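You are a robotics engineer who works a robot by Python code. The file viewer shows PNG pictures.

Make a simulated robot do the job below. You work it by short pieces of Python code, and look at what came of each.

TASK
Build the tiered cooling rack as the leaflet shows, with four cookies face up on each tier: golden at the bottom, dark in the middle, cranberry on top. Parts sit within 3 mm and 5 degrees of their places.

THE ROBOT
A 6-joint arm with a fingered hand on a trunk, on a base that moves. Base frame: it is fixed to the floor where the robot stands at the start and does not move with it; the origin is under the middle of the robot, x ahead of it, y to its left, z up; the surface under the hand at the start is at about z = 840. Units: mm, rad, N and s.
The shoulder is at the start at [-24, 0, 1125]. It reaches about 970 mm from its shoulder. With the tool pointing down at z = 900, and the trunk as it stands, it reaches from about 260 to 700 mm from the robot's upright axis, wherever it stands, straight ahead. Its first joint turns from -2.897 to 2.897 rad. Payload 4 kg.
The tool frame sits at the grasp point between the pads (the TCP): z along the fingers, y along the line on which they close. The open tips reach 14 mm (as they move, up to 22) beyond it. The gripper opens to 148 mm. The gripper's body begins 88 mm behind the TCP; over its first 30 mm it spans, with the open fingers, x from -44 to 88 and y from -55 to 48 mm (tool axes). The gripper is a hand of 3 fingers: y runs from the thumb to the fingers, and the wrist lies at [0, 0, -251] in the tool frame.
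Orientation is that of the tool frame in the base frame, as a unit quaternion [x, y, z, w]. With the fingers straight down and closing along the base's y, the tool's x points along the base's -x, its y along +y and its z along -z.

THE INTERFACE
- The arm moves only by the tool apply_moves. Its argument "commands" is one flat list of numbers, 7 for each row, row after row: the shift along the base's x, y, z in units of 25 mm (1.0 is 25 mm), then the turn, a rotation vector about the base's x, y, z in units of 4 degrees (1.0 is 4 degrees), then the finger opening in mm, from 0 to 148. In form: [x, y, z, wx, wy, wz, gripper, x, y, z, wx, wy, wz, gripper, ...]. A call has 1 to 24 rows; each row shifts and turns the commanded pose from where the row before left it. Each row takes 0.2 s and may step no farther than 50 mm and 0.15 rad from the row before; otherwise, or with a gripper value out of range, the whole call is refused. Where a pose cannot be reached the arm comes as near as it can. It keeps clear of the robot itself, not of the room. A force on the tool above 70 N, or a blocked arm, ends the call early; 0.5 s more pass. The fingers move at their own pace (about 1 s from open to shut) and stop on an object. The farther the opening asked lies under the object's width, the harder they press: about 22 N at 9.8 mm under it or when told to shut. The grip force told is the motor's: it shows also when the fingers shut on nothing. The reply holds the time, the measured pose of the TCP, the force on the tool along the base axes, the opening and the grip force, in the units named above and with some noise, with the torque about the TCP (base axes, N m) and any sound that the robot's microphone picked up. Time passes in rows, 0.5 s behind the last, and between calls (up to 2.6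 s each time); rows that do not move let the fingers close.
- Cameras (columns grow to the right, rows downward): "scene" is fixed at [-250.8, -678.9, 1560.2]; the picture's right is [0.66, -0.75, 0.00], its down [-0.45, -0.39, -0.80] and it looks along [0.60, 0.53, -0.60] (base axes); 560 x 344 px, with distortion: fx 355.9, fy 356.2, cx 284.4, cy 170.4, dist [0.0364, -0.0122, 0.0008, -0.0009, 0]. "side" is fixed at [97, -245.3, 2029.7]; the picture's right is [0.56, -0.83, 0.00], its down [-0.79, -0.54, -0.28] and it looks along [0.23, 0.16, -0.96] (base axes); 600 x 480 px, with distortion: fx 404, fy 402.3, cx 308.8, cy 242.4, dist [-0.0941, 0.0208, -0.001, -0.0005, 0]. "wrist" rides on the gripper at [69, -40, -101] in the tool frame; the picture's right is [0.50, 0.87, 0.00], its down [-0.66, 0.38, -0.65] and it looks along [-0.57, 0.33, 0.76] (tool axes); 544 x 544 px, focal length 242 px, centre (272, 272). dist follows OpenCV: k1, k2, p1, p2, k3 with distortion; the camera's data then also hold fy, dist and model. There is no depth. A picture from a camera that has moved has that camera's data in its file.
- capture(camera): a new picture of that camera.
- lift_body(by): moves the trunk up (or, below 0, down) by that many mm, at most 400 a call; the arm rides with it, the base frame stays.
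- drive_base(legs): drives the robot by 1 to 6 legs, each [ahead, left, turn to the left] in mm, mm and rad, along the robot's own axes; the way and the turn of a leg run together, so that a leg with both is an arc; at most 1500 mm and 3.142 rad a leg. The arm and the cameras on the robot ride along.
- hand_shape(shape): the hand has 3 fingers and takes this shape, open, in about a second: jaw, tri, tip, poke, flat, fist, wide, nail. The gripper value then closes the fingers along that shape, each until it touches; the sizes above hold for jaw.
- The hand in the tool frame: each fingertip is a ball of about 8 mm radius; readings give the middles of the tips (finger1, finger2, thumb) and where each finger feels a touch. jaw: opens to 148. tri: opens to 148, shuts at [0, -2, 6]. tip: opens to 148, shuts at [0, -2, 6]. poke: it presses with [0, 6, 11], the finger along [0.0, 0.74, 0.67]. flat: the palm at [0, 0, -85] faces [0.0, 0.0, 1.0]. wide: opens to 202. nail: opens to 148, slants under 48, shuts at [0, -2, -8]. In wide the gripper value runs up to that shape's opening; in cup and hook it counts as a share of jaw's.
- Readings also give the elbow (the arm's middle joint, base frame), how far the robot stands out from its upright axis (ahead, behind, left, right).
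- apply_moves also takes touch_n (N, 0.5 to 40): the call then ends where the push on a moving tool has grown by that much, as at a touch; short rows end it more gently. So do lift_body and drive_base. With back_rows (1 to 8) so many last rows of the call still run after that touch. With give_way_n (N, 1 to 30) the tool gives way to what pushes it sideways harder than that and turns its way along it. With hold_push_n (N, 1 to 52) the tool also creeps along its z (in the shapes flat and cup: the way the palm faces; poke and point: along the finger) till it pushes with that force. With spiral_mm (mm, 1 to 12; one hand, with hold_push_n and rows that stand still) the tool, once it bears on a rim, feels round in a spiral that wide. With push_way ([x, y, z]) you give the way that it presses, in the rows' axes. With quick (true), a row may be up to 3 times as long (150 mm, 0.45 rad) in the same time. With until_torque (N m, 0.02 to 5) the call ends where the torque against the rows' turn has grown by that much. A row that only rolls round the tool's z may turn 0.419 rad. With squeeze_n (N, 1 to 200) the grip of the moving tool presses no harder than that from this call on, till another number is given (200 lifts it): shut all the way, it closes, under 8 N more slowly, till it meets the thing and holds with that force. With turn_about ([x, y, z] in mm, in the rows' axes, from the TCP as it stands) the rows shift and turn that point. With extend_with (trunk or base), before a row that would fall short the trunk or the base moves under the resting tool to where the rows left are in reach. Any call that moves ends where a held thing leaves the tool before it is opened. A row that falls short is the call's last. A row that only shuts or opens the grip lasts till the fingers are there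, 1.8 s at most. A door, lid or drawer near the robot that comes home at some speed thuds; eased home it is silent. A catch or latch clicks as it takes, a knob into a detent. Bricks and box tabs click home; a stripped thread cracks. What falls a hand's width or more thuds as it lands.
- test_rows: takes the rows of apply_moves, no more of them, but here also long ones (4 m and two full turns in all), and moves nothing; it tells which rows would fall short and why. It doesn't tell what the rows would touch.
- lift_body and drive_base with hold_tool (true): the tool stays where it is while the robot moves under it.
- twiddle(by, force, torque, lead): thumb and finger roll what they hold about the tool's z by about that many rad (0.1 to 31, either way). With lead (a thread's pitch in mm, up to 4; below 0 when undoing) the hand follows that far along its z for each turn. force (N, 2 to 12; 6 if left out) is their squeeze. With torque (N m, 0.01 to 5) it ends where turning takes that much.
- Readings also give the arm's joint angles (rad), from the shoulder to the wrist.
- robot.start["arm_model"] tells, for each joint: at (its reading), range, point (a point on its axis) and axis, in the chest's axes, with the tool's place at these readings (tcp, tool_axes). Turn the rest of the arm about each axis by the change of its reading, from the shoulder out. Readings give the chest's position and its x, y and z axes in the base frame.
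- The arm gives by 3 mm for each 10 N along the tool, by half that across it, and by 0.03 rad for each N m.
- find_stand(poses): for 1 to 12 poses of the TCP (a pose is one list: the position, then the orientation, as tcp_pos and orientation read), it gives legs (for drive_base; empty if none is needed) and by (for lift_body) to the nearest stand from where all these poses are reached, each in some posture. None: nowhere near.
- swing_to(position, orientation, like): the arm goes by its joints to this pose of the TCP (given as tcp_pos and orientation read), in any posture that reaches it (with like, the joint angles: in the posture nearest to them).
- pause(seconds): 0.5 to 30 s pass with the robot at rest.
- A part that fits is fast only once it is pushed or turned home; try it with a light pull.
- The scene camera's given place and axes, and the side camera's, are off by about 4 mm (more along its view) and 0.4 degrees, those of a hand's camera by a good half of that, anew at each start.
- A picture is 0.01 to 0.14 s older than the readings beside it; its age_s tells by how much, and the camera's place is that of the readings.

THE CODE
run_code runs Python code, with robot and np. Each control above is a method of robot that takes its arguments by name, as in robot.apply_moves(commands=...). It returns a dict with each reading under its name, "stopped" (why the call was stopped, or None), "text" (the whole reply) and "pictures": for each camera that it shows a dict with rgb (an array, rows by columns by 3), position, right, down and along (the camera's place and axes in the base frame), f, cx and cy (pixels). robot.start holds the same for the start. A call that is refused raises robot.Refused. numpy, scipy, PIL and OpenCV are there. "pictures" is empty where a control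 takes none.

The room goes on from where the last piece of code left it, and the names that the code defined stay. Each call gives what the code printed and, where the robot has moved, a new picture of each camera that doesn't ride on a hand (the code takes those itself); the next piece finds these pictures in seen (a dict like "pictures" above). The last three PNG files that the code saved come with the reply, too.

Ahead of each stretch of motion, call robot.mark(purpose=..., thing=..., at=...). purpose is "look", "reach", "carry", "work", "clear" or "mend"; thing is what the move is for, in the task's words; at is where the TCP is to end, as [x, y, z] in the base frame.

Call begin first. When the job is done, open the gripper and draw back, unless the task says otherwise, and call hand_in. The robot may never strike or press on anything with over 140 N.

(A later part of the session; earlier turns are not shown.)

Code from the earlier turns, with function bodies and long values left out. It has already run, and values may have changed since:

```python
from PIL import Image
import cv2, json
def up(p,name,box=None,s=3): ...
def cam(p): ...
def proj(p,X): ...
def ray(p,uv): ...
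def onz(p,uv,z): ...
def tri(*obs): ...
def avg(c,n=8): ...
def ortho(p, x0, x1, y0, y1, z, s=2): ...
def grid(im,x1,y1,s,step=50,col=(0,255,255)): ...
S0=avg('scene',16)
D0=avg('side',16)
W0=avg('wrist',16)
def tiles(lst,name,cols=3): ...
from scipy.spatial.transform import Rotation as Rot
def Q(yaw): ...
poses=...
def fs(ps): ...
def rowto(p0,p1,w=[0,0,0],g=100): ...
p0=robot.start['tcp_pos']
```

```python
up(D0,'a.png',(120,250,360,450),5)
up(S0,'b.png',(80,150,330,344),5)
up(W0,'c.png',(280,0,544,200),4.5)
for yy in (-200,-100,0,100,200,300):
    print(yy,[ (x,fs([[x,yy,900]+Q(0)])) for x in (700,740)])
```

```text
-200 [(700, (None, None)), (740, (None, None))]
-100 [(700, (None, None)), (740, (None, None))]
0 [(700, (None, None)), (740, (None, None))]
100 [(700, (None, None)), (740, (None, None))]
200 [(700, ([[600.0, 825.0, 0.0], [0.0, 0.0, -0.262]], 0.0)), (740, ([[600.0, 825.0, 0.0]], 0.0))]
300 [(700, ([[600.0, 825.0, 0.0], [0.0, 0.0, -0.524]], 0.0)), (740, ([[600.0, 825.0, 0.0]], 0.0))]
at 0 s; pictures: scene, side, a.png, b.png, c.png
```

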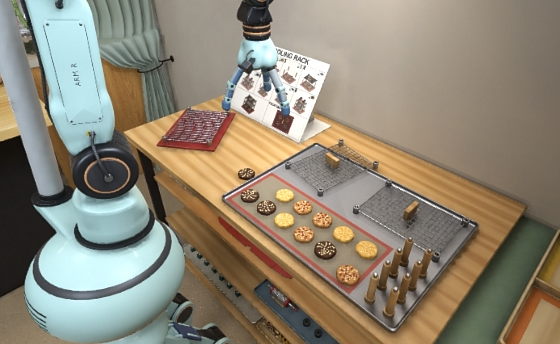

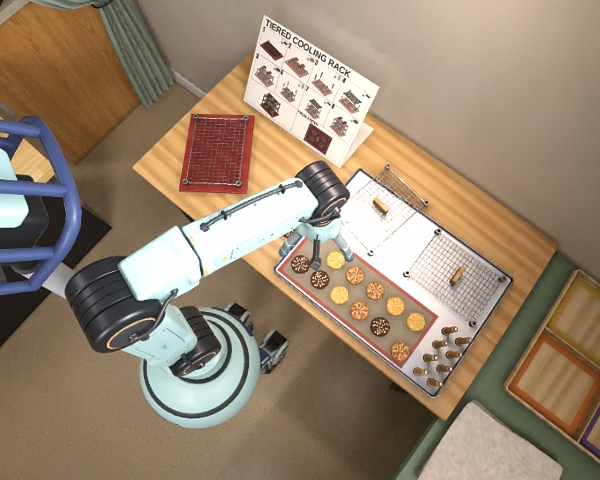

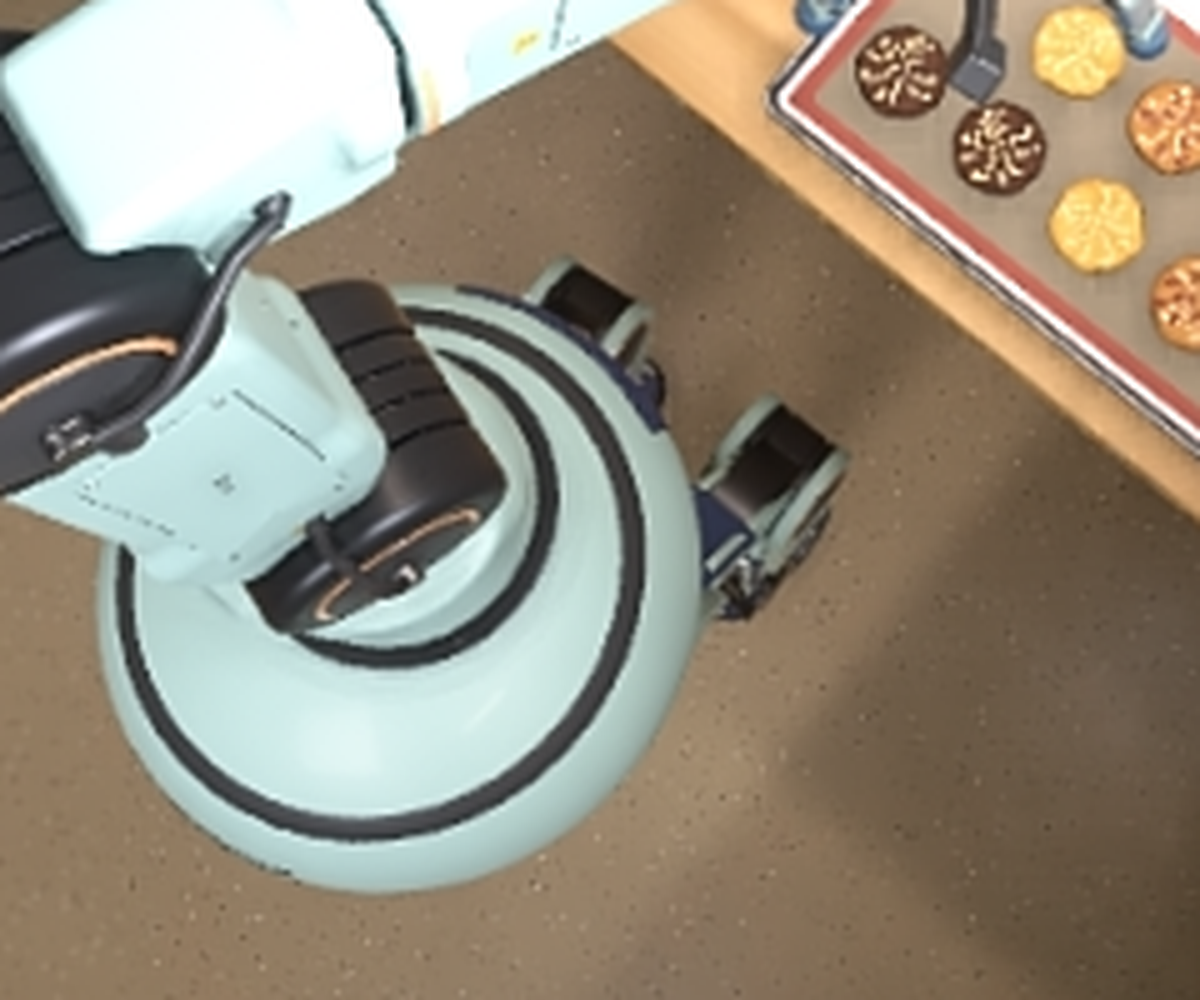

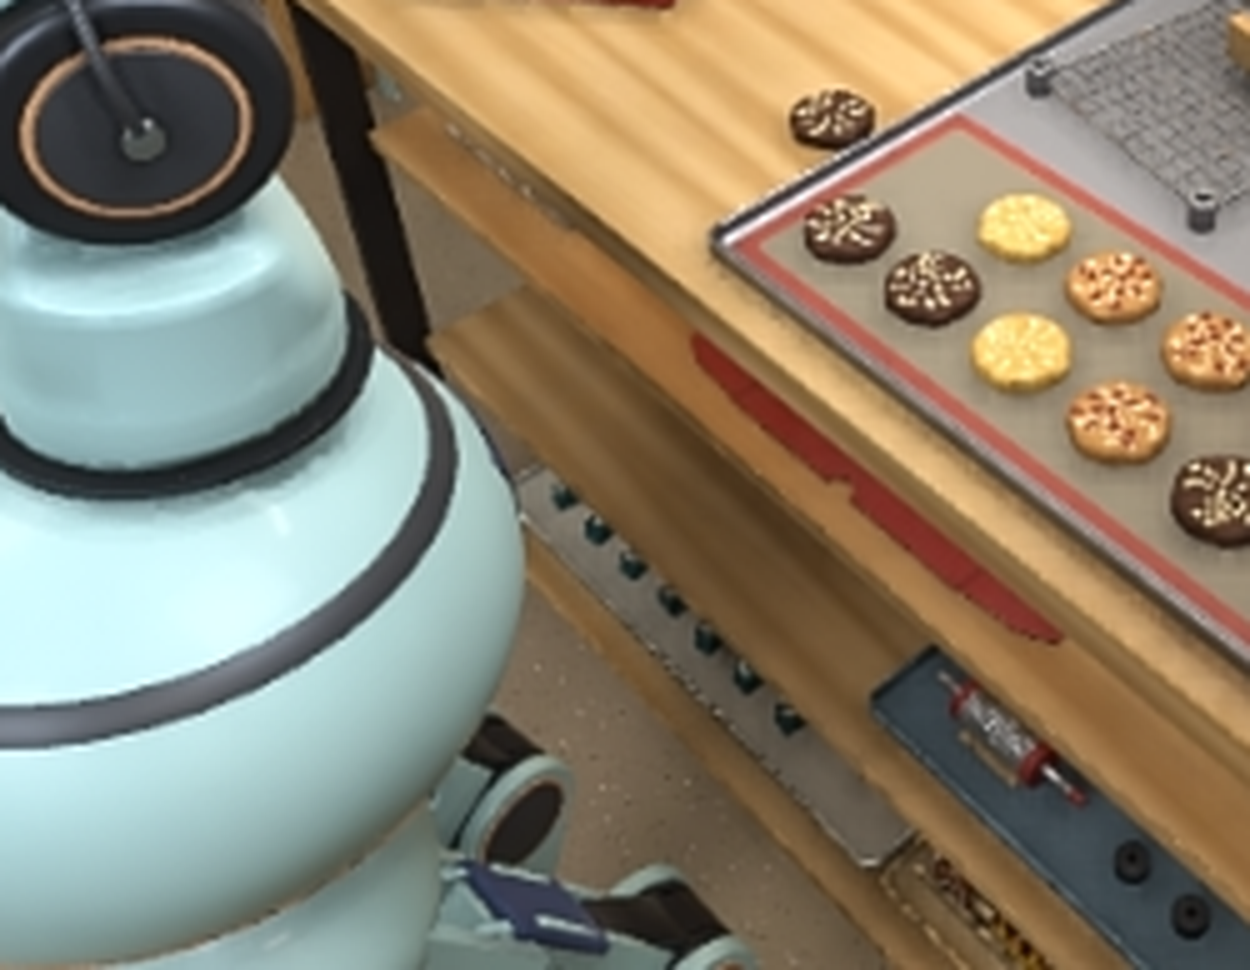

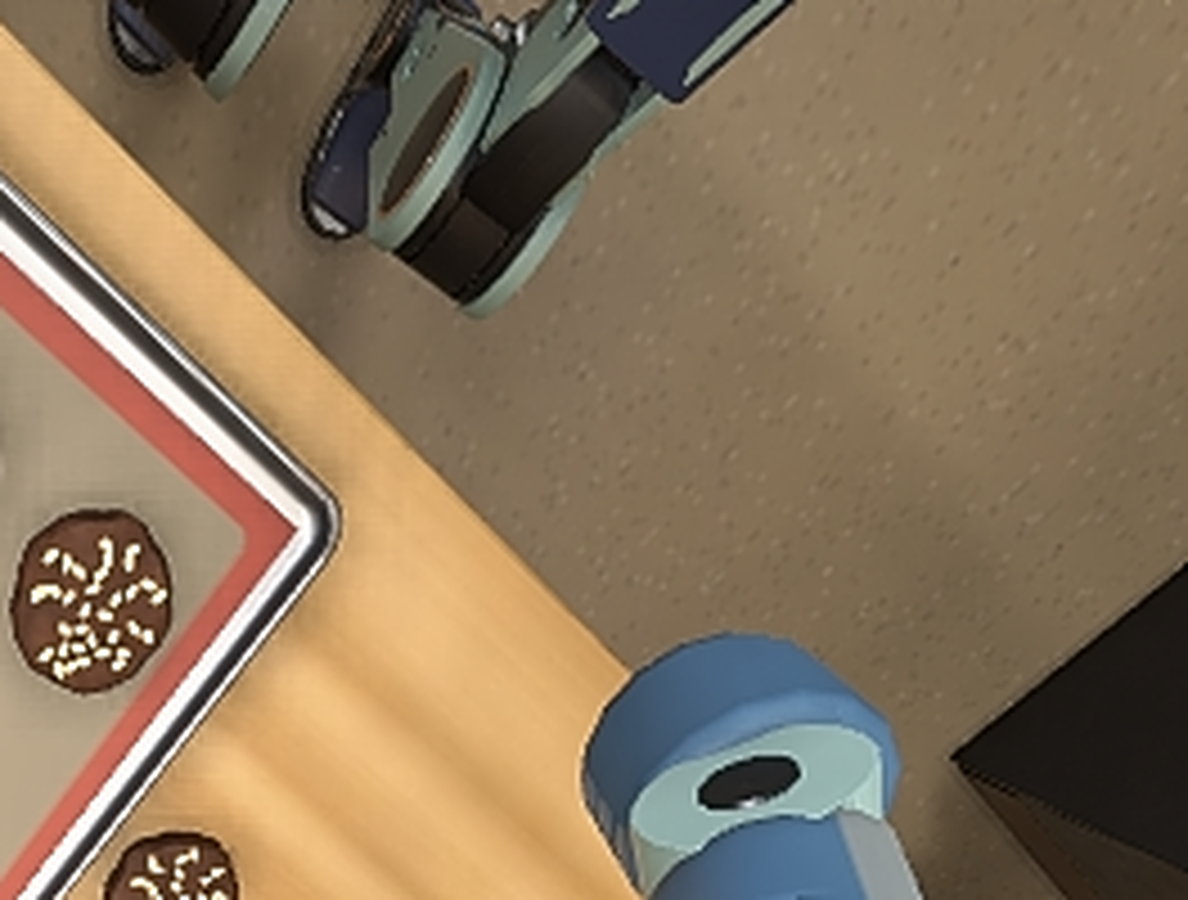

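```python
print('knee',tri((W0,(386.2,70.2)),(D0,(232.5,301))),tri((W0,(362.8,54)),(D0,(250.5,310.5))),tri((W0,(328,21)),(D0,(274,329))))
print('toe',onz(W0,(353,52),20))
# table front edge
for uv in((133,167),(243,258),(359,353),(447,420)): print('edge',onz(D0,uv,840))
print('table left corner',tri((D0,(133,167)),(S0,(124,132))))
# shelves: left front corners seen in scene
for uv in((80+372/5,150+135/5),(80+428/5,150+342/5)):
    t,v=ray(S0,uv)
    for y in (500,540): print('shelf',t+v*(y-t[1])/v[1])
for uv in ((80+525/5,150+565/5),(80+900/5,150+965/5)):
    print([onz(S0,uv,z).round() for z in(100,150,200,250)])
# body outline
for z in (780,820,860):
    print(z,[onz(D0,uv,z).round() for uv in((139,370),(200,428),(261,368),(200,307),(235,318))])
# black furniture on the left
print('black',onz(W0,(491,168),0),onz(D0,(110,228),0))
```

```text
knee (array([111.92066073, 139.2691099 , 383.42206403]), [4.3, 4.3]) (array([122.82992145,  50.98588188, 409.49439269]), [3.5, 3.5]) (array([117.38528411, -66.94276566, 395.02648562]), [2.7, 2.7])
toe [ 75.84560161 101.25064118  20.        ]
edge [275.47690367 579.79474478 840.        ]
edge [232.61081396  88.28334679 840.        ]
edge [ 192.10121985 -354.62526104  840.        ]
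edge [ 172.58631939 -660.28695566  840.        ]
table left corner (array([264.87565541, 587.85921036, 838.87116636]), [12.7, 12.7])
shelf [280.6794805  500.         650.12179759]
shelf [298.71254456 540.         619.24290362]
shelf [279.95021584 500.         412.56198126]
shelf [297.958536   540.         373.62269824]
[array([304., 472., 100.]), array([285., 433., 150.]), array([266., 393., 200.]), array([247., 354., 250.])]
[array([ 260., -101.,  100.]), array([ 242., -120.,  150.]), array([ 225., -140.,  200.]), array([ 207., -160.,  250.])]
780 [array([-221.,  158.,  780.]), array([-245.,  -95.,  780.]), array([  -4., -142.,  780.]), array([ 37., 122., 780.]), array([ 72.,  12., 780.])]
820 [array([-211.,  145.,  820.]), array([-234., -100.,  820.]), array([  -1., -145.,  820.]), array([ 39., 110., 820.]), array([ 73.,   3., 820.])]
860 [array([-201.,  133.,  860.]), array([-223., -105.,  860.]), array([   2., -148.,  860.]), array([ 41.,  99., 860.]), array([ 74.,  -5., 860.])]
black [  52.36114586 1012.55012837    0.        ] [  53.9668808  1024.45180443    0.        ]
at 0 s; pictures: none, as the robot has not moved
```

```python
LOG=[];WP=[]
def st(r,show=True):
    global cur
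    cur=r; LOG.append({k:v for k,v in r.items() if k!='pictures'})
    if show:
        R=Rot.from_quat(r['orientation'])*Rot.from_quat([0,1,0,0]).inv()
        print('t',r['time_s'],'p',r['tcp_pos'],'ypr',R.as_euler('ZYX',degrees=True).round(2),'F',r['contact_force'],'T',r['wrist_torque'],'w',r['width'],'g',r['gripper_force'],'stop',r['stopped'])
    return r
def wr(tag,n=6):
    p=avg('wrist',n); p['tag']=tag; p['tcp']=np.array(cur['tcp_pos']); p['q']=np.array(cur['orientation']); p['width']=cur['width']; p['base']=cur['robot x, y, heading']; WP.append(p); return p
cur=robot.start; W0.update(tag='start',tcp=np.array(cur['tcp_pos']),q=np.array(cur['orientation']),width=cur['width'],base=cur['robot x, y, heading']); WP.append(W0)
ps=[robot.capture(camera='wrist')['pictures']['wrist'] for _ in range(5)]
print(np.array([np.r_[p['position'],p['along']] for p in ps]))
robot.mark(purpose='reach',thing='golden cookie',at=[381,-152,856])
r=st(robot.drive_base(legs=[[44,76,-0.085]])); print(r['text'])
W1=wr('after drive'); up(W1,'w.png',s=2)
```

```text
[[ 2.5700e+02 -1.5310e+02  1.2748e+03  5.6690e-01  3.2750e-01 -7.5590e-01]
 [ 2.5700e+02 -1.5310e+02  1.2748e+03  5.6690e-01  3.2750e-01 -7.5590e-01]
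 [ 2.5700e+02 -1.5310e+02  1.2748e+03  5.6690e-01  3.2750e-01 -7.5590e-01]
 [ 2.5700e+02 -1.5310e+02  1.2748e+03  5.6690e-01  3.2750e-01 -7.5590e-01]
 [ 2.5700e+02 -1.5310e+02  1.2748e+03  5.6690e-01  3.2750e-01 -7.5590e-01]]
t 3.2 p [342.4, -90.9, 1174.9] ypr [-2.06  0.    0.  ] F [0.1, -0.6, -0.4] T [0.01, 0.02, 0.01] w 147.8 g 0.0 stop stopped in leg 1: the robot was blocked (the scanner: something stands in the base's way); the commanded pose is now the measured one
time_s: 3.2
tcp_pos: [342.4, -90.9, 1174.9]
orientation: [0.018, 1.0, 0.0, 0.0]
contact_force: [0.1, -0.6, -0.4]
wrist_torque: [0.01, 0.02, 0.01]
width: 147.8
gripper_force: 0.0
shape: jaw
fingertips: [[70.7, 40.7, 6.7], [-70.8, 41.3, 6.7], [0.2, -81.0, 5.8]]
joint angles: [0.347, -0.148, 0.0, 1.922, 0.047, 1.244, -1.93]
elbow: [31.7, 38.7, 1500.7]
trunk travel left (down, up): [-275.0, 42.0]
robot x, y, heading: [18.9, 28.3, -0.035]
stands out: [410.0, 278.0, 353.0, 260.0]
chest position: [-34.1, 36.2, 1129.8]
chest axes: [[0.9905, -0.0365, -0.1322], [0.0368, 0.9993, 0.0], [0.1321, -0.0049, 0.9912]]
stops so far: 1
stopped in leg 1: the robot was blocked (the scanner: something stands in the base's way); the commanded pose is now the measured one
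at 3 s; pictures: scene, side, w.png
```

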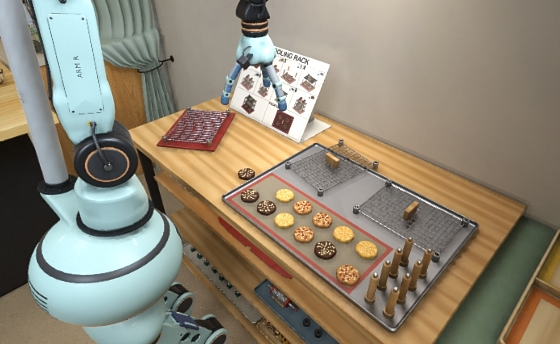

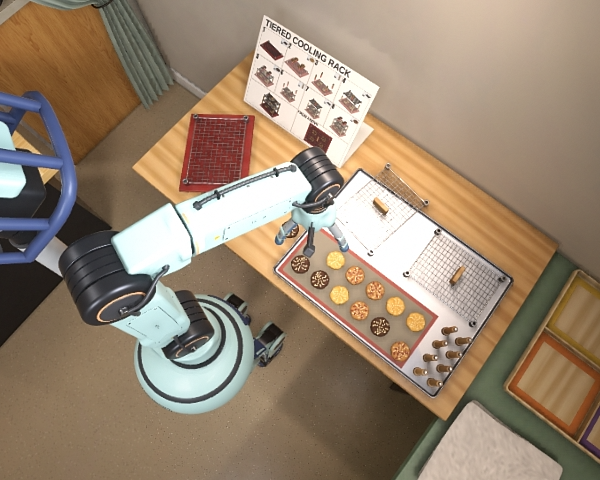

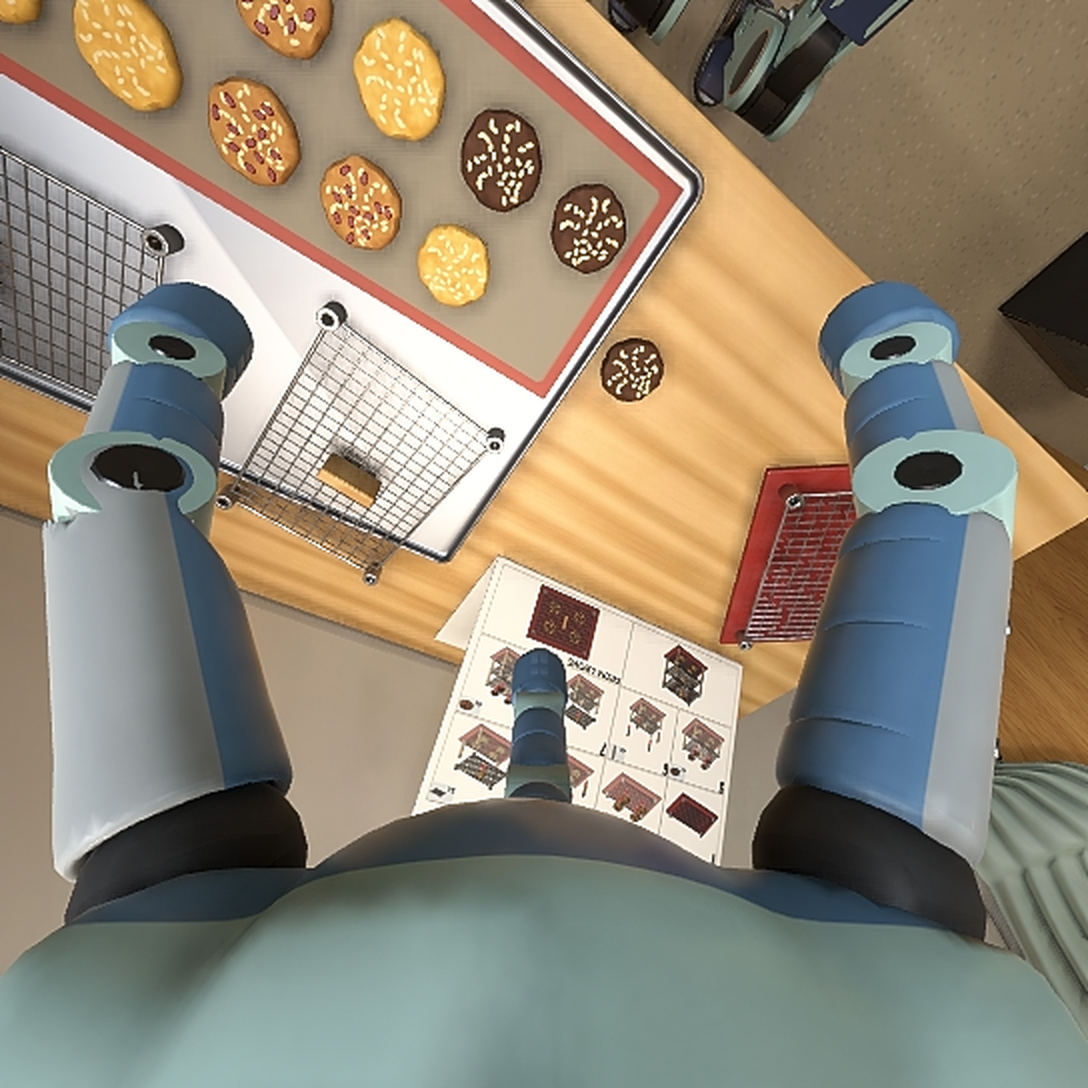

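```python
from scipy.interpolate import CubicSpline,PchipInterpolator
R0=Rot.from_quat([0,1,0,0])
def RY(yaw): return Rot.from_euler('z',yaw,degrees=True)*R0
def yaw_of(R): return (R*R0.inv()).as_euler('ZYX',degrees=True)[0]
cmd=dict(p=np.array(cur['tcp_pos']),R=Rot.from_quat(cur['orientation']),g=148.)
def sync():
    cmd['p']=np.array(cur['tcp_pos']); cmd['R']=Rot.from_quat(cur['orientation'])
def curve(pts,rad=40):
    pts=[np.array(p,float) for p in pts]; out=[pts[0]]
    for i in range(1,len(pts)-1):
        a,b,c=pts[i-1],pts[i],pts[i+1]; la=np.linalg.norm(b-a); lc=np.linalg.norm(c-b)
        rr=rad[i-1] if hasattr(rad,'__len__') else rad
        ra=min(rr,la*(0.5 if i>1 else 0.85)); rc=min(rr,lc*(0.5 if i<len(pts)-2 else 0.85))
        s=b+(a-b)/la*ra; e=b+(c-b)/lc*rc
        for t in np.linspace(0,1,15): out.append((1-t)**2*s+2*t*(1-t)*b+t*t*e)
    out.append(pts[-1]); out=np.array(out)
    return out,np.r_[0,np.cumsum(np.linalg.norm(np.diff(out,axis=0),axis=1))]
def plan(pts,yaw=None,g=None,v=46,acc=14,rad=40,rw=(0,1),gw=(0,0.7),R=None,hold=0,nmin=1):
    P,s=curve([cmd['p']]+list(pts),rad); L=s[-1]
    Rt=R if R is not None else (RY(yaw) if yaw is not None else cmd['R'])
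    rv=(Rt*cmd['R'].inv()).as_rotvec(); g=cmd['g'] if g is None else g
    for n in range(nmin,60):
        k=np.arange(n); vv=np.minimum(np.minimum(acc*(k+0.7),acc*(n-k-0.3)),v)
        if vv.sum()<L: continue
        u=np.r_[0,np.cumsum(vv)]/vv.sum()
        w=np.clip((u-rw[0])/(rw[1]-rw[0]),0,1)
        if np.max(np.diff(w))*np.linalg.norm(rv)<0.147: break
    X=np.stack([np.interp(u*L,s,P[:,i]) for i in range(3)],1)
    gg=cmd['g']+(g-cmd['g'])*np.clip((u-gw[0])/max(gw[1]-gw[0],1e-6),0,1)
    rows=[list((X[i+1]-X[i])/25)+list(np.degrees(rv*(w[i+1]-w[i]))/4)+[float(gg[i+1])] for i in range(n)]
    rows+=[[0]*6+[float(g)]]*hold
    return rows,X[-1],Rt,g
def run(pl,show=True,**kw):
    rows,p,R,g=pl
    for i in range(0,len(rows),24):
        r=st(robot.apply_moves(commands=[float(x) for row in rows[i:i+24] for x in row],**kw),show)
        if r['stopped']: sync(); cmd['g']=g; return r
    cmd.update(p=p,R=R,g=g)
    extra=[l for l in r['text'].split('\n') if any(k in l for k in('sound','short','touch','heard'))]
    if extra and show: print(extra)
    return r
def test(pl):
    t=robot.test_rows(commands=[float(x) for row in pl[0][:24] for x in row])['text'].split('\n')[0]; print(len(pl[0]),'rows:',t)
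def reach(p,yaw):
    rv=np.degrees((RY(yaw)*cmd['R'].inv()).as_rotvec())
    return robot.test_rows(commands=rowto(cmd['p'],p,rv))['text'].split('\n')[0][:110]
for p in ([617,361,935],[528,504,935],[378,-537,915],[378,-537,1000],[328,-580,915],[374,-584,915],[501,437,1100]): print(p,reach(p,np.degrees(np.arctan2(p[1],p[0]))-30))
for W in (W0,W1): print(onz(W,(234.5,147.5) if W is W0 else (226.5,132),852))
robot.mark(purpose='reach',thing='golden cookie',at=[379,-153,925])
pl=plan([[379,-153,990],[379,-153,925]],yaw=-35,g=72,rad=80); test(pl); r=run(pl); print(r['text'])
W2=wr('over g1'); up(W2,'w.png',s=2)
```

```text
[617, 361, 935] every row is in reach
[528, 504, 935] every row is in reach
[378, -537, 915] every row is in reach
[378, -537, 1000] every row is in reach
[328, -580, 915] every row is in reach
[374, -584, 915] every row is in reach
[501, 437, 1100] every row is in reach
[ 376.14785745 -153.44435806  852.        ]
[ 375.43336345 -153.11105466  852.        ]
9 rows: every row is in reach
t 5.4 p [379.7, -152.7, 924.2] ypr [-3.48e+01  1.10e-01 -3.00e-02] F [-0.3, -1.3, 0.6] T [0.0, -0.02, 0.02] w 67.3 g 0.1 stop None
time_s: 5.4
tcp_pos: [379.7, -152.7, 924.2]
orientation: [0.299, 0.954, 0.0, -0.001]
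contact_force: [-0.3, -1.3, 0.6]
wrist_torque: [0.0, -0.02, 0.02]
width: 67.3
gripper_force: 0.1
shape: jaw
fingertips: [[33.5, 20.1, 4.2], [-34.4, 20.3, 5.3], [-0.3, -41.6, 4.5]]
joint angles: [0.426, 0.351, 0.0, 2.082, 0.099, 0.593, -1.504]
elbow: [186.1, -40.0, 1441.8]
joints allow a turn about the tool's z of: [4.538, -1.396]
trunk travel left (down, up): [-275.0, 42.0]
robot x, y, heading: [18.9, 28.3, -0.035]
stands out: [441.0, 278.0, 353.0, 260.0]
chest position: [-34.1, 36.2, 1129.8]
chest axes: [[0.9905, -0.0365, -0.1322], [0.0368, 0.9993, 0.0], [0.1321, -0.0049, 0.9912]]
stops so far: 1
at 5 s; pictures: scene, side, w.png
```

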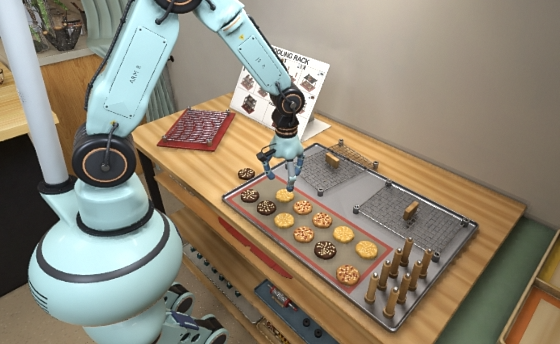

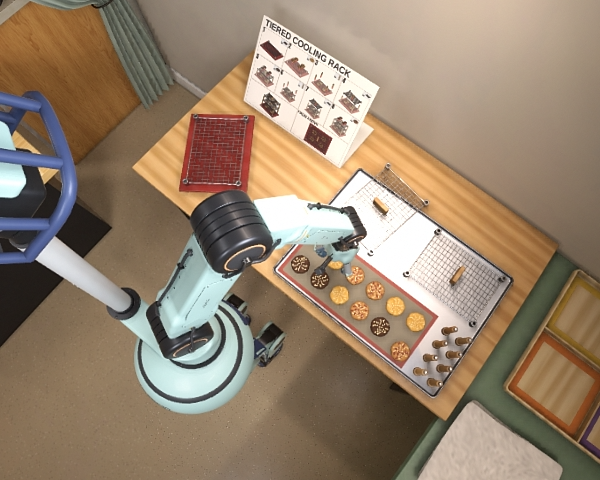

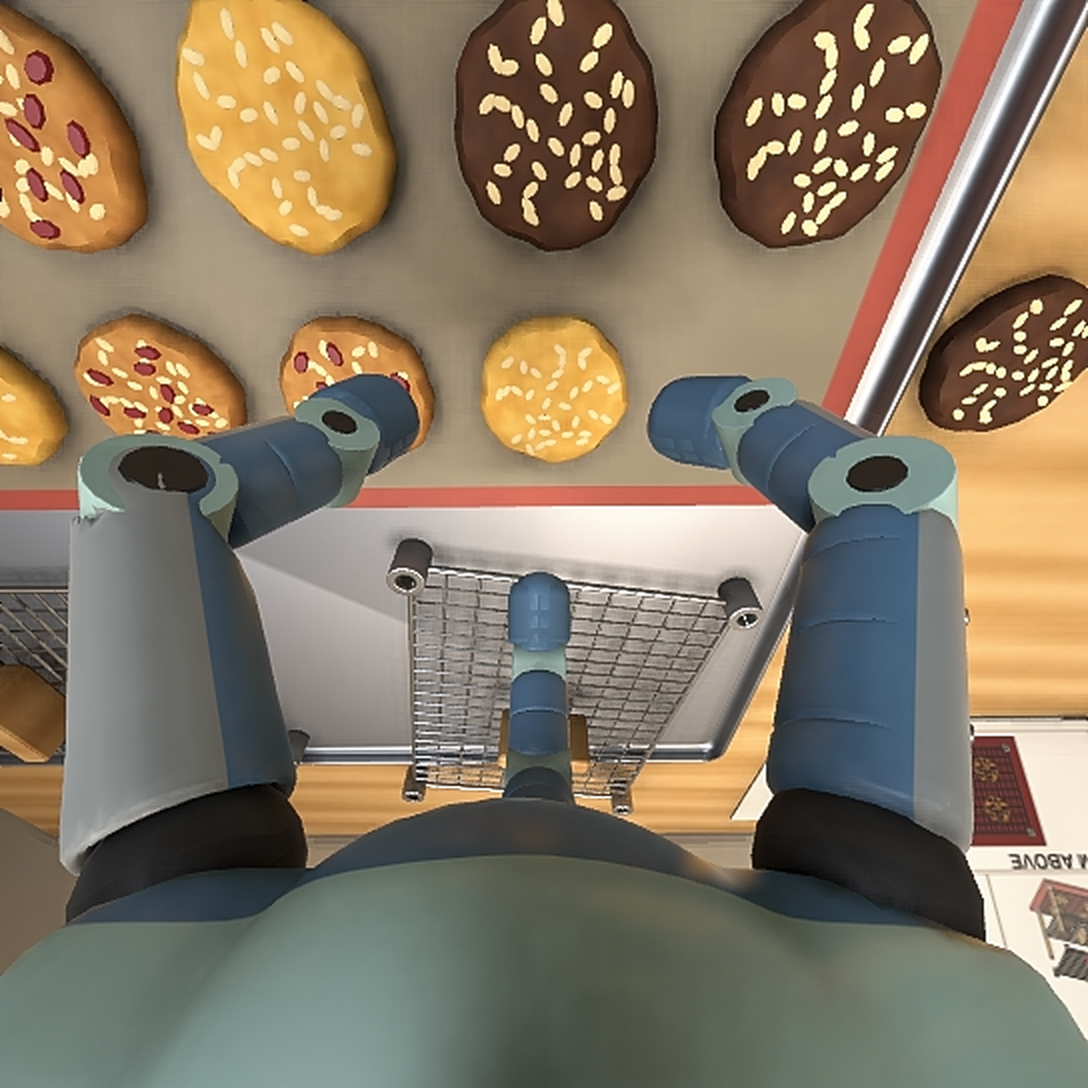

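```python
from scipy.optimize import least_squares
from scipy.sparse import lil_matrix
def orth(p,x0,x1,y0,y1,z,s=2,ret=False):
    xs=x1-np.arange(int(round((x1-x0)*s)))/s; ys=y1-np.arange(int(round((y1-y0)*s)))/s
    X,Y=np.meshgrid(xs,ys,indexing='ij'); P3=np.stack([X,Y,np.full_like(X,z)],-1)
    uv=(proj(p,P3)-0.5).astype(np.float32)
    uv[((P3-p['position'])@np.array(p['along']))<5]=-100
    im=cv2.remap(p['rgb'],uv[...,0],uv[...,1],cv2.INTER_CUBIC)
    return (im,uv,P3) if ret else im
def handmask(p):
    # 255 where the scene is seen
    a=p['rgb'].astype(int); r,g,b=a[...,0],a[...,1],a[...,2]
    m=((b>r+14)|((g>r+10)&(b>r))).astype(np.uint8)
    m=cv2.morphologyEx(m,cv2.MORPH_OPEN,np.ones((3,3),np.uint8))
    m[395:]=1; m[205:400,:152]=1; m[205:400,375:515]=1
    m=cv2.dilate(m,np.ones((9,9),np.uint8)); return (1-m)*255
MOUNT=np.zeros(6)
def corr(p,m=None,d=None):
    m=MOUNT if m is None else m
    R=np.array([p['right'],p['down'],p['along']],float); U,_,Vt=np.linalg.svd(R); R=U@Vt
    t=np.array(p['position'],float)+R.T@m[:3]; R=Rot.from_rotvec(m[3:6]).as_matrix().T@R
    if d is not None: t=t+d[:3]; R=R@Rot.from_rotvec(d[3:6]).as_matrix().T
    q=dict(p); q.update(position=t,right=R[0],down=R[1],along=R[2]); return q
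def matchpair(a,b,box,z,s=None,win=10,maxd=9,thr=0.85,nmax=120,extra=None):
    # patch matching in top views; returns pixel pairs
    ca,cb=corr(a),corr(b)
    s=s or 1.5
    A,uva,P3=orth(ca,*box,z,s,True); B,uvb,_=orth(cb,*box,z,s,True)
    def msk(p,uv): 
        m=handmask(p)
        if p.get('held') is not None: cv2.circle(m,(272,272),p['held'],0,-1)
        return cv2.remap(m.astype(np.uint8),uv[...,0],uv[...,1],cv2.INTER_NEAREST)
    M=msk(a,uva)&msk(b,uvb)
    if extra is not None: M&=extra(P3)
    w=int(win*s); D=int(maxd*s); M=cv2.erode(M,np.ones((2*w+5,2*w+5),np.uint8))
    def res(p): return np.linalg.norm(P3.mean((0,1))-p['position'])/242*s
    ra,rb=res(ca),res(cb); 
    ga=cv2.cvtColor(A,cv2.COLOR_RGB2GRAY).astype(np.float32); gb=cv2.cvtColor(B,cv2.COLOR_RGB2GRAY).astype(np.float32)
    sg=0.6*max(ra,rb); ga=cv2.GaussianBlur(ga,(0,0),max(0.5,np.sqrt(max(sg**2-(0.45*ra)**2,0)))); gb=cv2.GaussianBlur(gb,(0,0),max(0.5,np.sqrt(max(sg**2-(0.45*rb)**2,0))))
    pts=cv2.goodFeaturesToTrack(ga,nmax,0.02,w,mask=M,blockSize=w|1)
    out=[]
    if pts is None: return out
    for c,r_ in pts.reshape(-1,2).astype(int):
        if min(c,r_)<w+D+1 or c>ga.shape[1]-w-D-2 or r_>ga.shape[0]-w-D-2: continue
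        T=ga[r_-w:r_+w+1,c-w:c+w+1]; S=cv2.matchTemplate(gb[r_-w-D:r_+w+D+1,c-w-D:c+w+D+1],T,cv2.TM_CCOEFF_NORMED)
        i,j=np.unravel_index(S.argmax(),S.shape)
        if S[i,j]<thr or min(i,j)==0 or max(i,j)==2*D: continue
        g=np.array([S[i+1,j]-S[i-1,j],S[i,j+1]-S[i,j-1]])/2
        hxy=(S[i+1,j+1]-S[i+1,j-1]-S[i-1,j+1]+S[i-1,j-1])/4
        Hh=np.array([[S[i+1,j]-2*S[i,j]+S[i-1,j],hxy],[hxy,S[i,j+1]-2*S[i,j]+S[i,j-1]]])
        ev=np.linalg.eigvalsh(-Hh)
        if ev[0]<0.2*ev[1] or ev[0]<=0: continue
        d=-np.linalg.solve(Hh,g)
        Xa=P3[r_,c]; Xb=Xa-np.array([i-D+d[0],j-D+d[1],0])/s
        out.append((proj(ca,Xa),proj(cb,Xb)))
    return out
TRAY=(225,430,-500,60)
for a,b in((W0,W2),(W1,W2)):
    m=matchpair(a,b,TRAY,852); print(len(m))
    for ua,ub in m[:30]:
        X,e=tri((a,ua),(b,ub)); print(X.round(1),e,end=' | ')
    print()
Image.fromarray(grid(orth(W2,250,450,-350,0,850,4),450,0,4,10)).save('a.png')
up(seen['scene'],'b.png',(240,110,330,215),9)
```

```text
45
[ 297.9 -133.6  871.1] [1.3, 1.3] | [313.3 -65.8 866.7] [0.0, 0.0] | [ 313.4 -132.6  896.2] [0.7, 0.7] | [378.2  20.6 855.8] [0.7, 0.7] | [325.6 -77.7 868.5] [0.2, 0.2] | [ 308.6 -137.9  881.9] [1.3, 1.3] | [303.1 -80.7 868. ] [0.3, 0.3] | [ 299.5 -144.6  863.3] [1.6, 1.6] | [ 312.3 -160.3  842.6] [1.5, 1.5] | [303.  -92.4 869.6] [0.4, 0.4] | [364.9   7.8 856.3] [0.6, 0.6] | [ 310.3 -149.8  857.1] [1.6, 1.6] | [307.8 -52.3 864.3] [0.0, 0.0] | [313.7 -80.3 869. ] [0.0, 0.0] | [303.2 -64.3 866. ] [0.2, 0.2] | [ 288.7 -156.4  855.3] [1.6, 1.6] | [ 3.734e+02 -1.000e-01  8.565e+02] [0.7, 0.7] | [296.2 -72.7 866.5] [0.3, 0.3] | [312.9 -96.  867.1] [0.3, 0.3] | [ 328.7 -155.5  812.1] [1.2, 1.2] | [318.5 -55.1 864.9] [0.2, 0.2] | [ 304.8 -283.   850.4] [0.7, 0.7] | [ 351.5 -292.   850.1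] [0.3, 0.3] | [ 352.1 -306.5  850.6] [0.2, 0.2] | [ 349.3 -228.6  845.1] [0.2, 0.2] | [ 350.7 -316.4  851. ] [0.2, 0.2] | [ 294.  -273.6  850. ] [0.9, 0.9] | [ 311.5 -292.9  850.8] [0.7, 0.7] | [ 316.5 -215.   844.1] [0.7, 0.7] | [ 391.1 -148.5  850.9] [1.5, 1.5] | 
39
[ 301.5 -131.5  876. ] [0.6, 0.6] | [326.2 -75.6 864.7] [0.1, 0.1] | [311.1 -60.4 863. ] [0.1, 0.1] | [ 311.8 -132.3  881.8] [0.2, 0.2] | [304.6 -70.9 863.8] [0.3, 0.3] | [380.4  21.8 854.6] [0.3, 0.3] | [ 302.1 -152.6  876.1] [1.3, 1.3] | [ 299.6 -142.3  877.3] [1.0, 1.0] | [318.6 -68.4 863.8] [0.0, 0.0] | [303.2 -91.2 865.9] [0.3, 0.3] | [365.1   9.1 854.9] [0.2, 0.2] | [300.8 -81.4 864.8] [0.3, 0.3] | [ 309.5 -155.6  901.8] [1.3, 1.3] | [ 291.1 -148.   867.9] [1.3, 1.3] | [372.9   1.1 855.2] [0.3, 0.3] | [308.6 -50.4 861.6] [0.2, 0.2] | [310.9 -81.5 865.2] [0.1, 0.1] | [ 289.7 -162.8  856.7] [1.5, 1.5] | [298.4 -53.6 861.5] [0.3, 0.3] | [ 351.3 -293.3  848.7] [0.0, 0.0] | [ 316.9 -146.3  911.3] [0.3, 0.3] | [ 351.1 -317.5  850.2] [0.1, 0.1] | [ 351.9 -307.6  849.7] [0.1, 0.1] | [ 349.8 -228.   843.1] [0.2, 0.2] | [ 293.  -241.4  845.6] [0.7, 0.7] | [ 389.  -148.4  856.8] [1.4, 1.4] | [ 317.  -216.5  839.5] [0.3, 0.3] | [ 295.  -201.1  841.5] [1.1, 1.1] | [ 393.7 -163.1  853.1] [1.4, 1.4] | [ 353.  -136.7  863. ] [1.3, 1.3] |
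at 5 s; pictures: a.png, b.png
```

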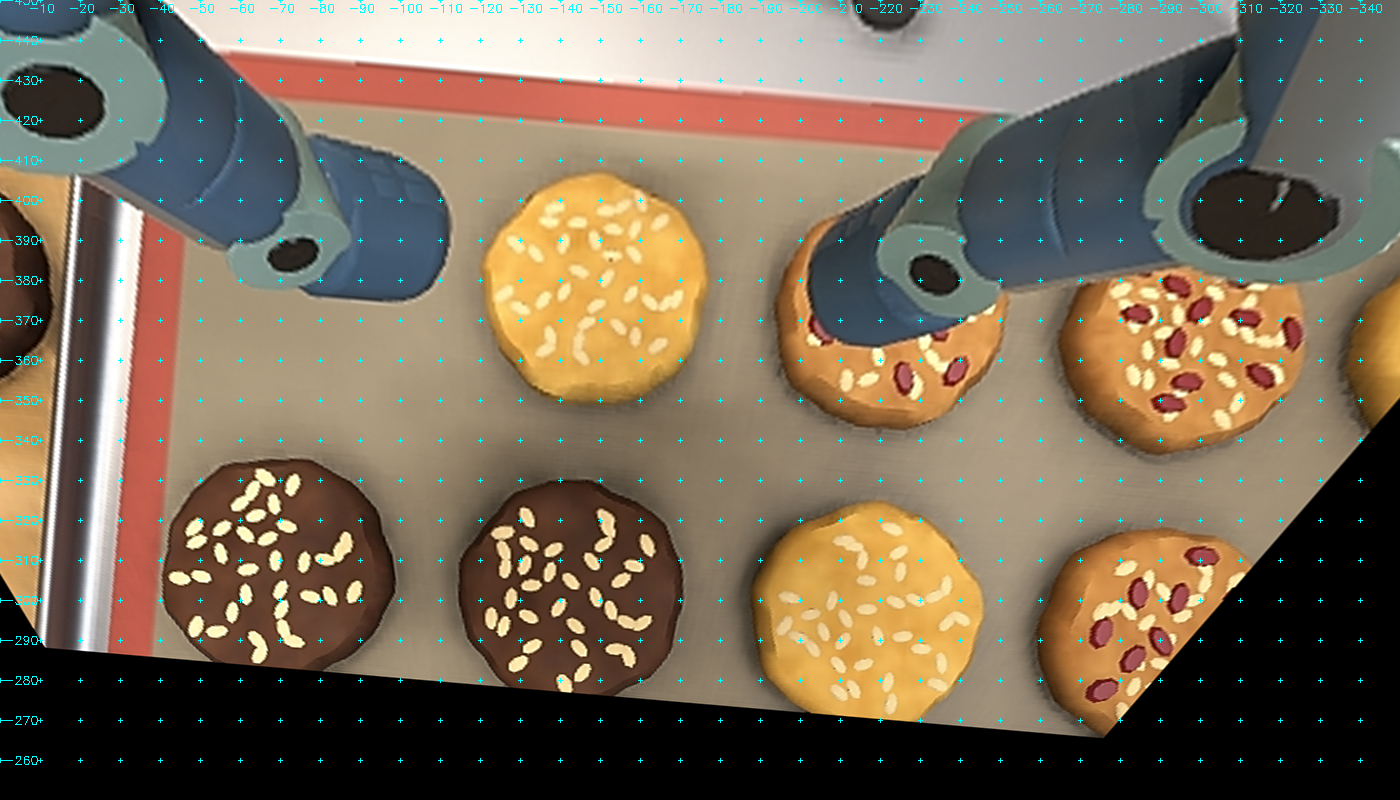

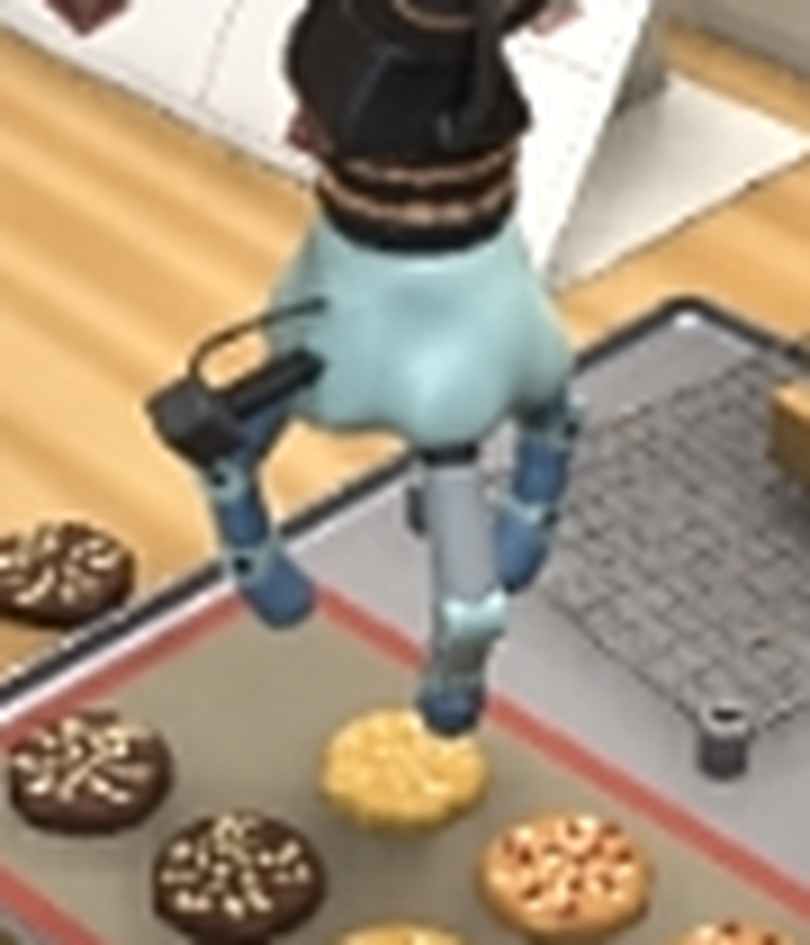

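```python
OBS=[]  # each: dict(obs=[(image index,uv)], sig, name)
def addm(ia,ib,m,sig=0.5):
    for ua,ub in m: OBS.append(dict(obs=[(ia,ua),(ib,ub)],sig=sig))
def addp(name,obs,sig=0.5):
    for o in OBS:
        if o.get('name')==name: o['obs']+=[(i,np.array(u,float)) for i,u in obs]; return
    OBS.append(dict(name=name,obs=[(i,np.array(u,float)) for i,u in obs],sig=sig))
DP={}
def BA(sp=0.25,sr=0.0008,verbose=True):
    global MOUNT,DP,PTS
    use=[o for o in OBS if len(o['obs'])>1]; n=len(WP)
    X0=np.array([tri(*[(corr(WP[i]),u) for i,u in o['obs']])[0] for o in use])
    ii=np.array([i for o in use for i,u in o['obs']]); uv=np.array([u for o in use for i,u in o['obs']]); kk=np.array([k for k,o in enumerate(use) for _ in o['obs']]); sg=np.array([o['sig'] for o in use for _ in o['obs']])
    sc=np.r_[[2]*3,[0.004]*3]; sd=np.r_[[sp]*3,[sr]*3]
    def f(x):
        m=x[:6]*sc; D=x[6:6+6*n].reshape(n,6)*sd; X=x[6+6*n:].reshape(-1,3); e=np.zeros_like(uv)
        for i in np.unique(ii):
            s=ii==i; e[s]=(proj(corr(WP[i],m,D[i]),X[kk[s]])-uv[s])/sg[s,None]
        return np.r_[e.ravel(),x[:6+6*n]]
    x=np.r_[MOUNT/sc,np.zeros(6*n),X0.ravel()]; N=len(x); M=2*len(uv); nc=6+6*n
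    import scipy.sparse as sps, scipy.sparse.linalg as spl
    for it in range(8):
        r=f(x); rows=[];cols=[];vals=[]; ar=np.arange(M); i2=np.repeat(ii,2); k2=np.repeat(kk,2)
        for j in range(6):
            y=x.copy(); y[j]+=1e-3; rows.append(ar);cols.append(np.full(M,j));vals.append((f(y)-r)[:M]/1e-3)
            y=x.copy(); y[6+j:nc:6]+=1e-3; rows.append(ar);cols.append(6+6*i2+j);vals.append((f(y)-r)[:M]/1e-3)
        for j in range(3):
            y=x.copy(); y[nc+j::3]+=1e-3; rows.append(ar);cols.append(nc+3*k2+j);vals.append((f(y)-r)[:M]/1e-3)
        rows.append(M+np.arange(nc));cols.append(np.arange(nc));vals.append(np.ones(nc))
        J=sps.csr_matrix((np.concatenate(vals),(np.concatenate(rows),np.concatenate(cols))),shape=(M+nc,N))
        e=np.linalg.norm(r[:M].reshape(-1,2),axis=1); w=np.r_[np.repeat(1/(1+(e/1.5)**2) if it>1 else np.ones_like(e),2),np.ones(nc)]
        Hs=(J.T@sps.diags(w)@J+sps.eye(N)*1e-5).tocsc(); lu=spl.splu(Hs); x=x-lu.solve(J.T@(w*r))
    MOUNT=x[:6]*sc; DP={i:x[6+6*i:12+6*i]*sd for i in range(n)}; X=x[nc:].reshape(-1,3)
    for k,o in enumerate(use): o['X']=X[k]; o['e']=e[kk==k]*o['sig']
    PTS={o['name']:o['X'] for o in use if 'name' in o}
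    if verbose:
        C=lu.solve(np.eye(N,6))[:6]
        print('mount',MOUNT[:3].round(2),np.degrees(MOUNT[3:]).round(3),'sd',(np.sqrt(np.diag(C))*sc*[1,1,1,57.3,57.3,57.3]).round(2),'med px',np.median(e*sg).round(2),len(use))
        for o in use:
            if 'name' in o: print(o['name'],o['X'].round(1),o['e'].round(1))
def C(i):
    i=i%len(WP); return corr(WP[i],MOUNT,DP.get(i))
addm(0,2,matchpair(W0,W2,TRAY,852)); addm(1,2,matchpair(W1,W2,TRAY,852)); addm(0,1,matchpair(W0,W1,(225,760,-500,400),848,s=1,win=14))
def zoomtiles(lst,name,half=14,s=10,cols=5):
    ims=[]
    for p,uv in lst:
        c=np.round(uv).astype(int); box=(c[0]-half,c[1]-half,c[0]+half,c[1]+half)
        im=np.array(Image.fromarray(p['rgb']).crop(box).resize((2*half*s,2*half*s),Image.BICUBIC))
        q=(np.array(uv)-box[:2])*s
        cv2.drawMarker(im,(int(q[0]),int(q[1])),(0,255,0),cv2.MARKER_CROSS,8,1); cv2.putText(im,'%d,%d'%box[:2],(2,12),0,0.45,(0,255,255),1)
        ims.append(im)
    while len(ims)%cols: ims.append(np.zeros_like(ims[0]))
    Image.fromarray(np.vstack([np.hstack(ims[i:i+cols]) for i in range(0,len(ims),cols)])).save(name)
pk=[[(172.3,171),(250.3,233),(116,255.5),(186,294),(275,205)],[(164,160),(247.5,221.3),(112,251),(185.5,290),(270,199)],[(203,289),(373,309),(206.5,397.5),(312,404),(385.5,253)]]
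zoomtiles([(WP[i],u) for i in range(3) for u in pk[i]],'a.png')
```

```text
at 5 s; pictures: a.png
```

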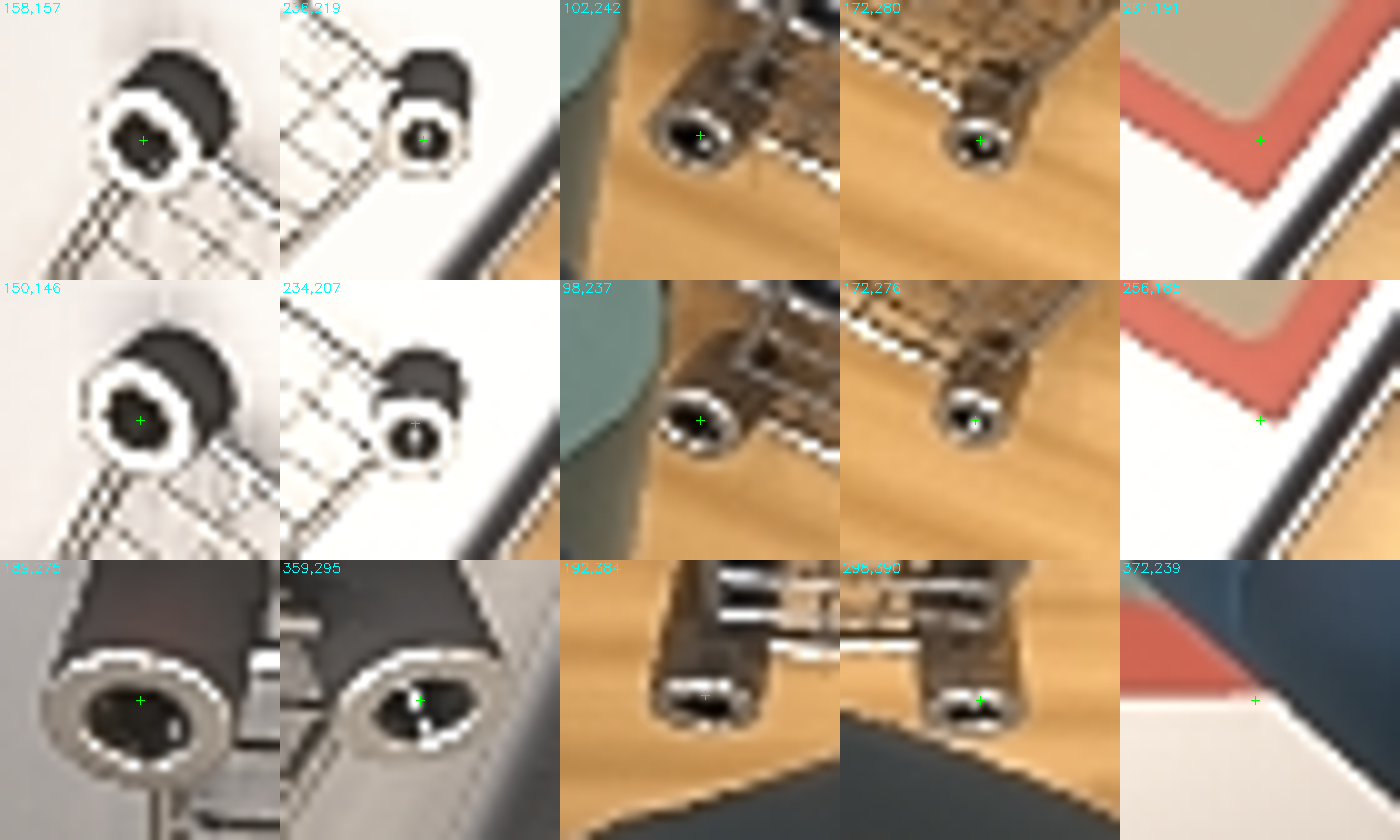

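```python
addp('A_nr',[(0,(172.3,171.4)),(1,(163.8,160.2)),(2,(202.8,291.2))],0.35)
addp('A_nl',[(0,(250.4,233.1)),(1,(247.5,223)),(2,(373.2,309.3))],0.35)
addp('A_fr',[(0,(115.4,255.9)),(1,(111.8,251.2)),(2,(206.6,398.5))],0.35)
addp('A_fl',[(0,(186.0,294.6)),(1,(185.4,289.9)),(2,(311.6,405))],0.35)
BA()
for a,b in(('A_nr','A_nl'),('A_fr','A_fl'),('A_nr','A_fr'),('A_nl','A_fl')): print(np.linalg.norm(PTS[a]-PTS[b]).round(1))
Z=np.array([o['X'] for o in OBS if 'name' not in o and any(i==2 for i,u in o['obs'])]); print(np.percentile(Z[:,2],[10,25,50,75,90]))
# sleeve feet: the near rim where the sleeve meets the tray
for n,uv in(('A_nr',(207,269.5)),('A_nl',(368,288))):
    t,v=ray(C(2),uv); X=PTS[n]; d=np.linalg.norm((X-t)[:2])-9; print(n,t+v*d/np.linalg.norm(v[:2]))
Rt=Rot.from_quat(W2['q']); 
tips=W2['tcp']+Rt.apply(cur['fingertips']); uv=proj(C(2),tips); print(uv)
im=np.array(Image.fromarray(W2['rgb']).crop((130,130,400,380)).resize((1350,1250),Image.BICUBIC))
for X,u in zip(tips,uv):
    rr=8*242/np.dot(X-C(2)['position'],C(2)['along']); cv2.circle(im,(int((u[0]-130)*5),int((u[1]-130)*5)),int(rr*5),(0,255,0),1)
Image.fromarray(im).save('a.png')
Image.fromarray(grid(orth(C(2),330,430,-210,-90,850,8),430,-90,8,10)).save('b.png')
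```

```text
mount [0.37 1.71 1.46] [-0.223  0.209  0.056] sd [1.44 1.7  1.78 0.16 0.19 0.2 ] med px 0.03 188
A_nr [ 458.7 -223.   866.3] [0.1 0.2 0.1]
A_nl [500.1 -58.6 865.8] [0.1 0.2 0. ]
A_fr [ 689.  -279.5  869.4] [0.1 0.  0.1]
A_fl [ 730.3 -115.9  869.6] [0.2 0.1 0. ]
169.6
168.7
237.1
237.2
[851.36191548 854.83872986 855.56134527 856.08693294 856.47173161]
A_nr [ 449.73400596 -220.87500802  845.70553534]
A_nl [490.45629688 -59.11103722 844.81169707]
[[339.98912991 219.91566289]
 [271.20702474 300.11273699]
 [195.63715685 217.0061498 ]]
at 5 s; pictures: a.png, b.png
```

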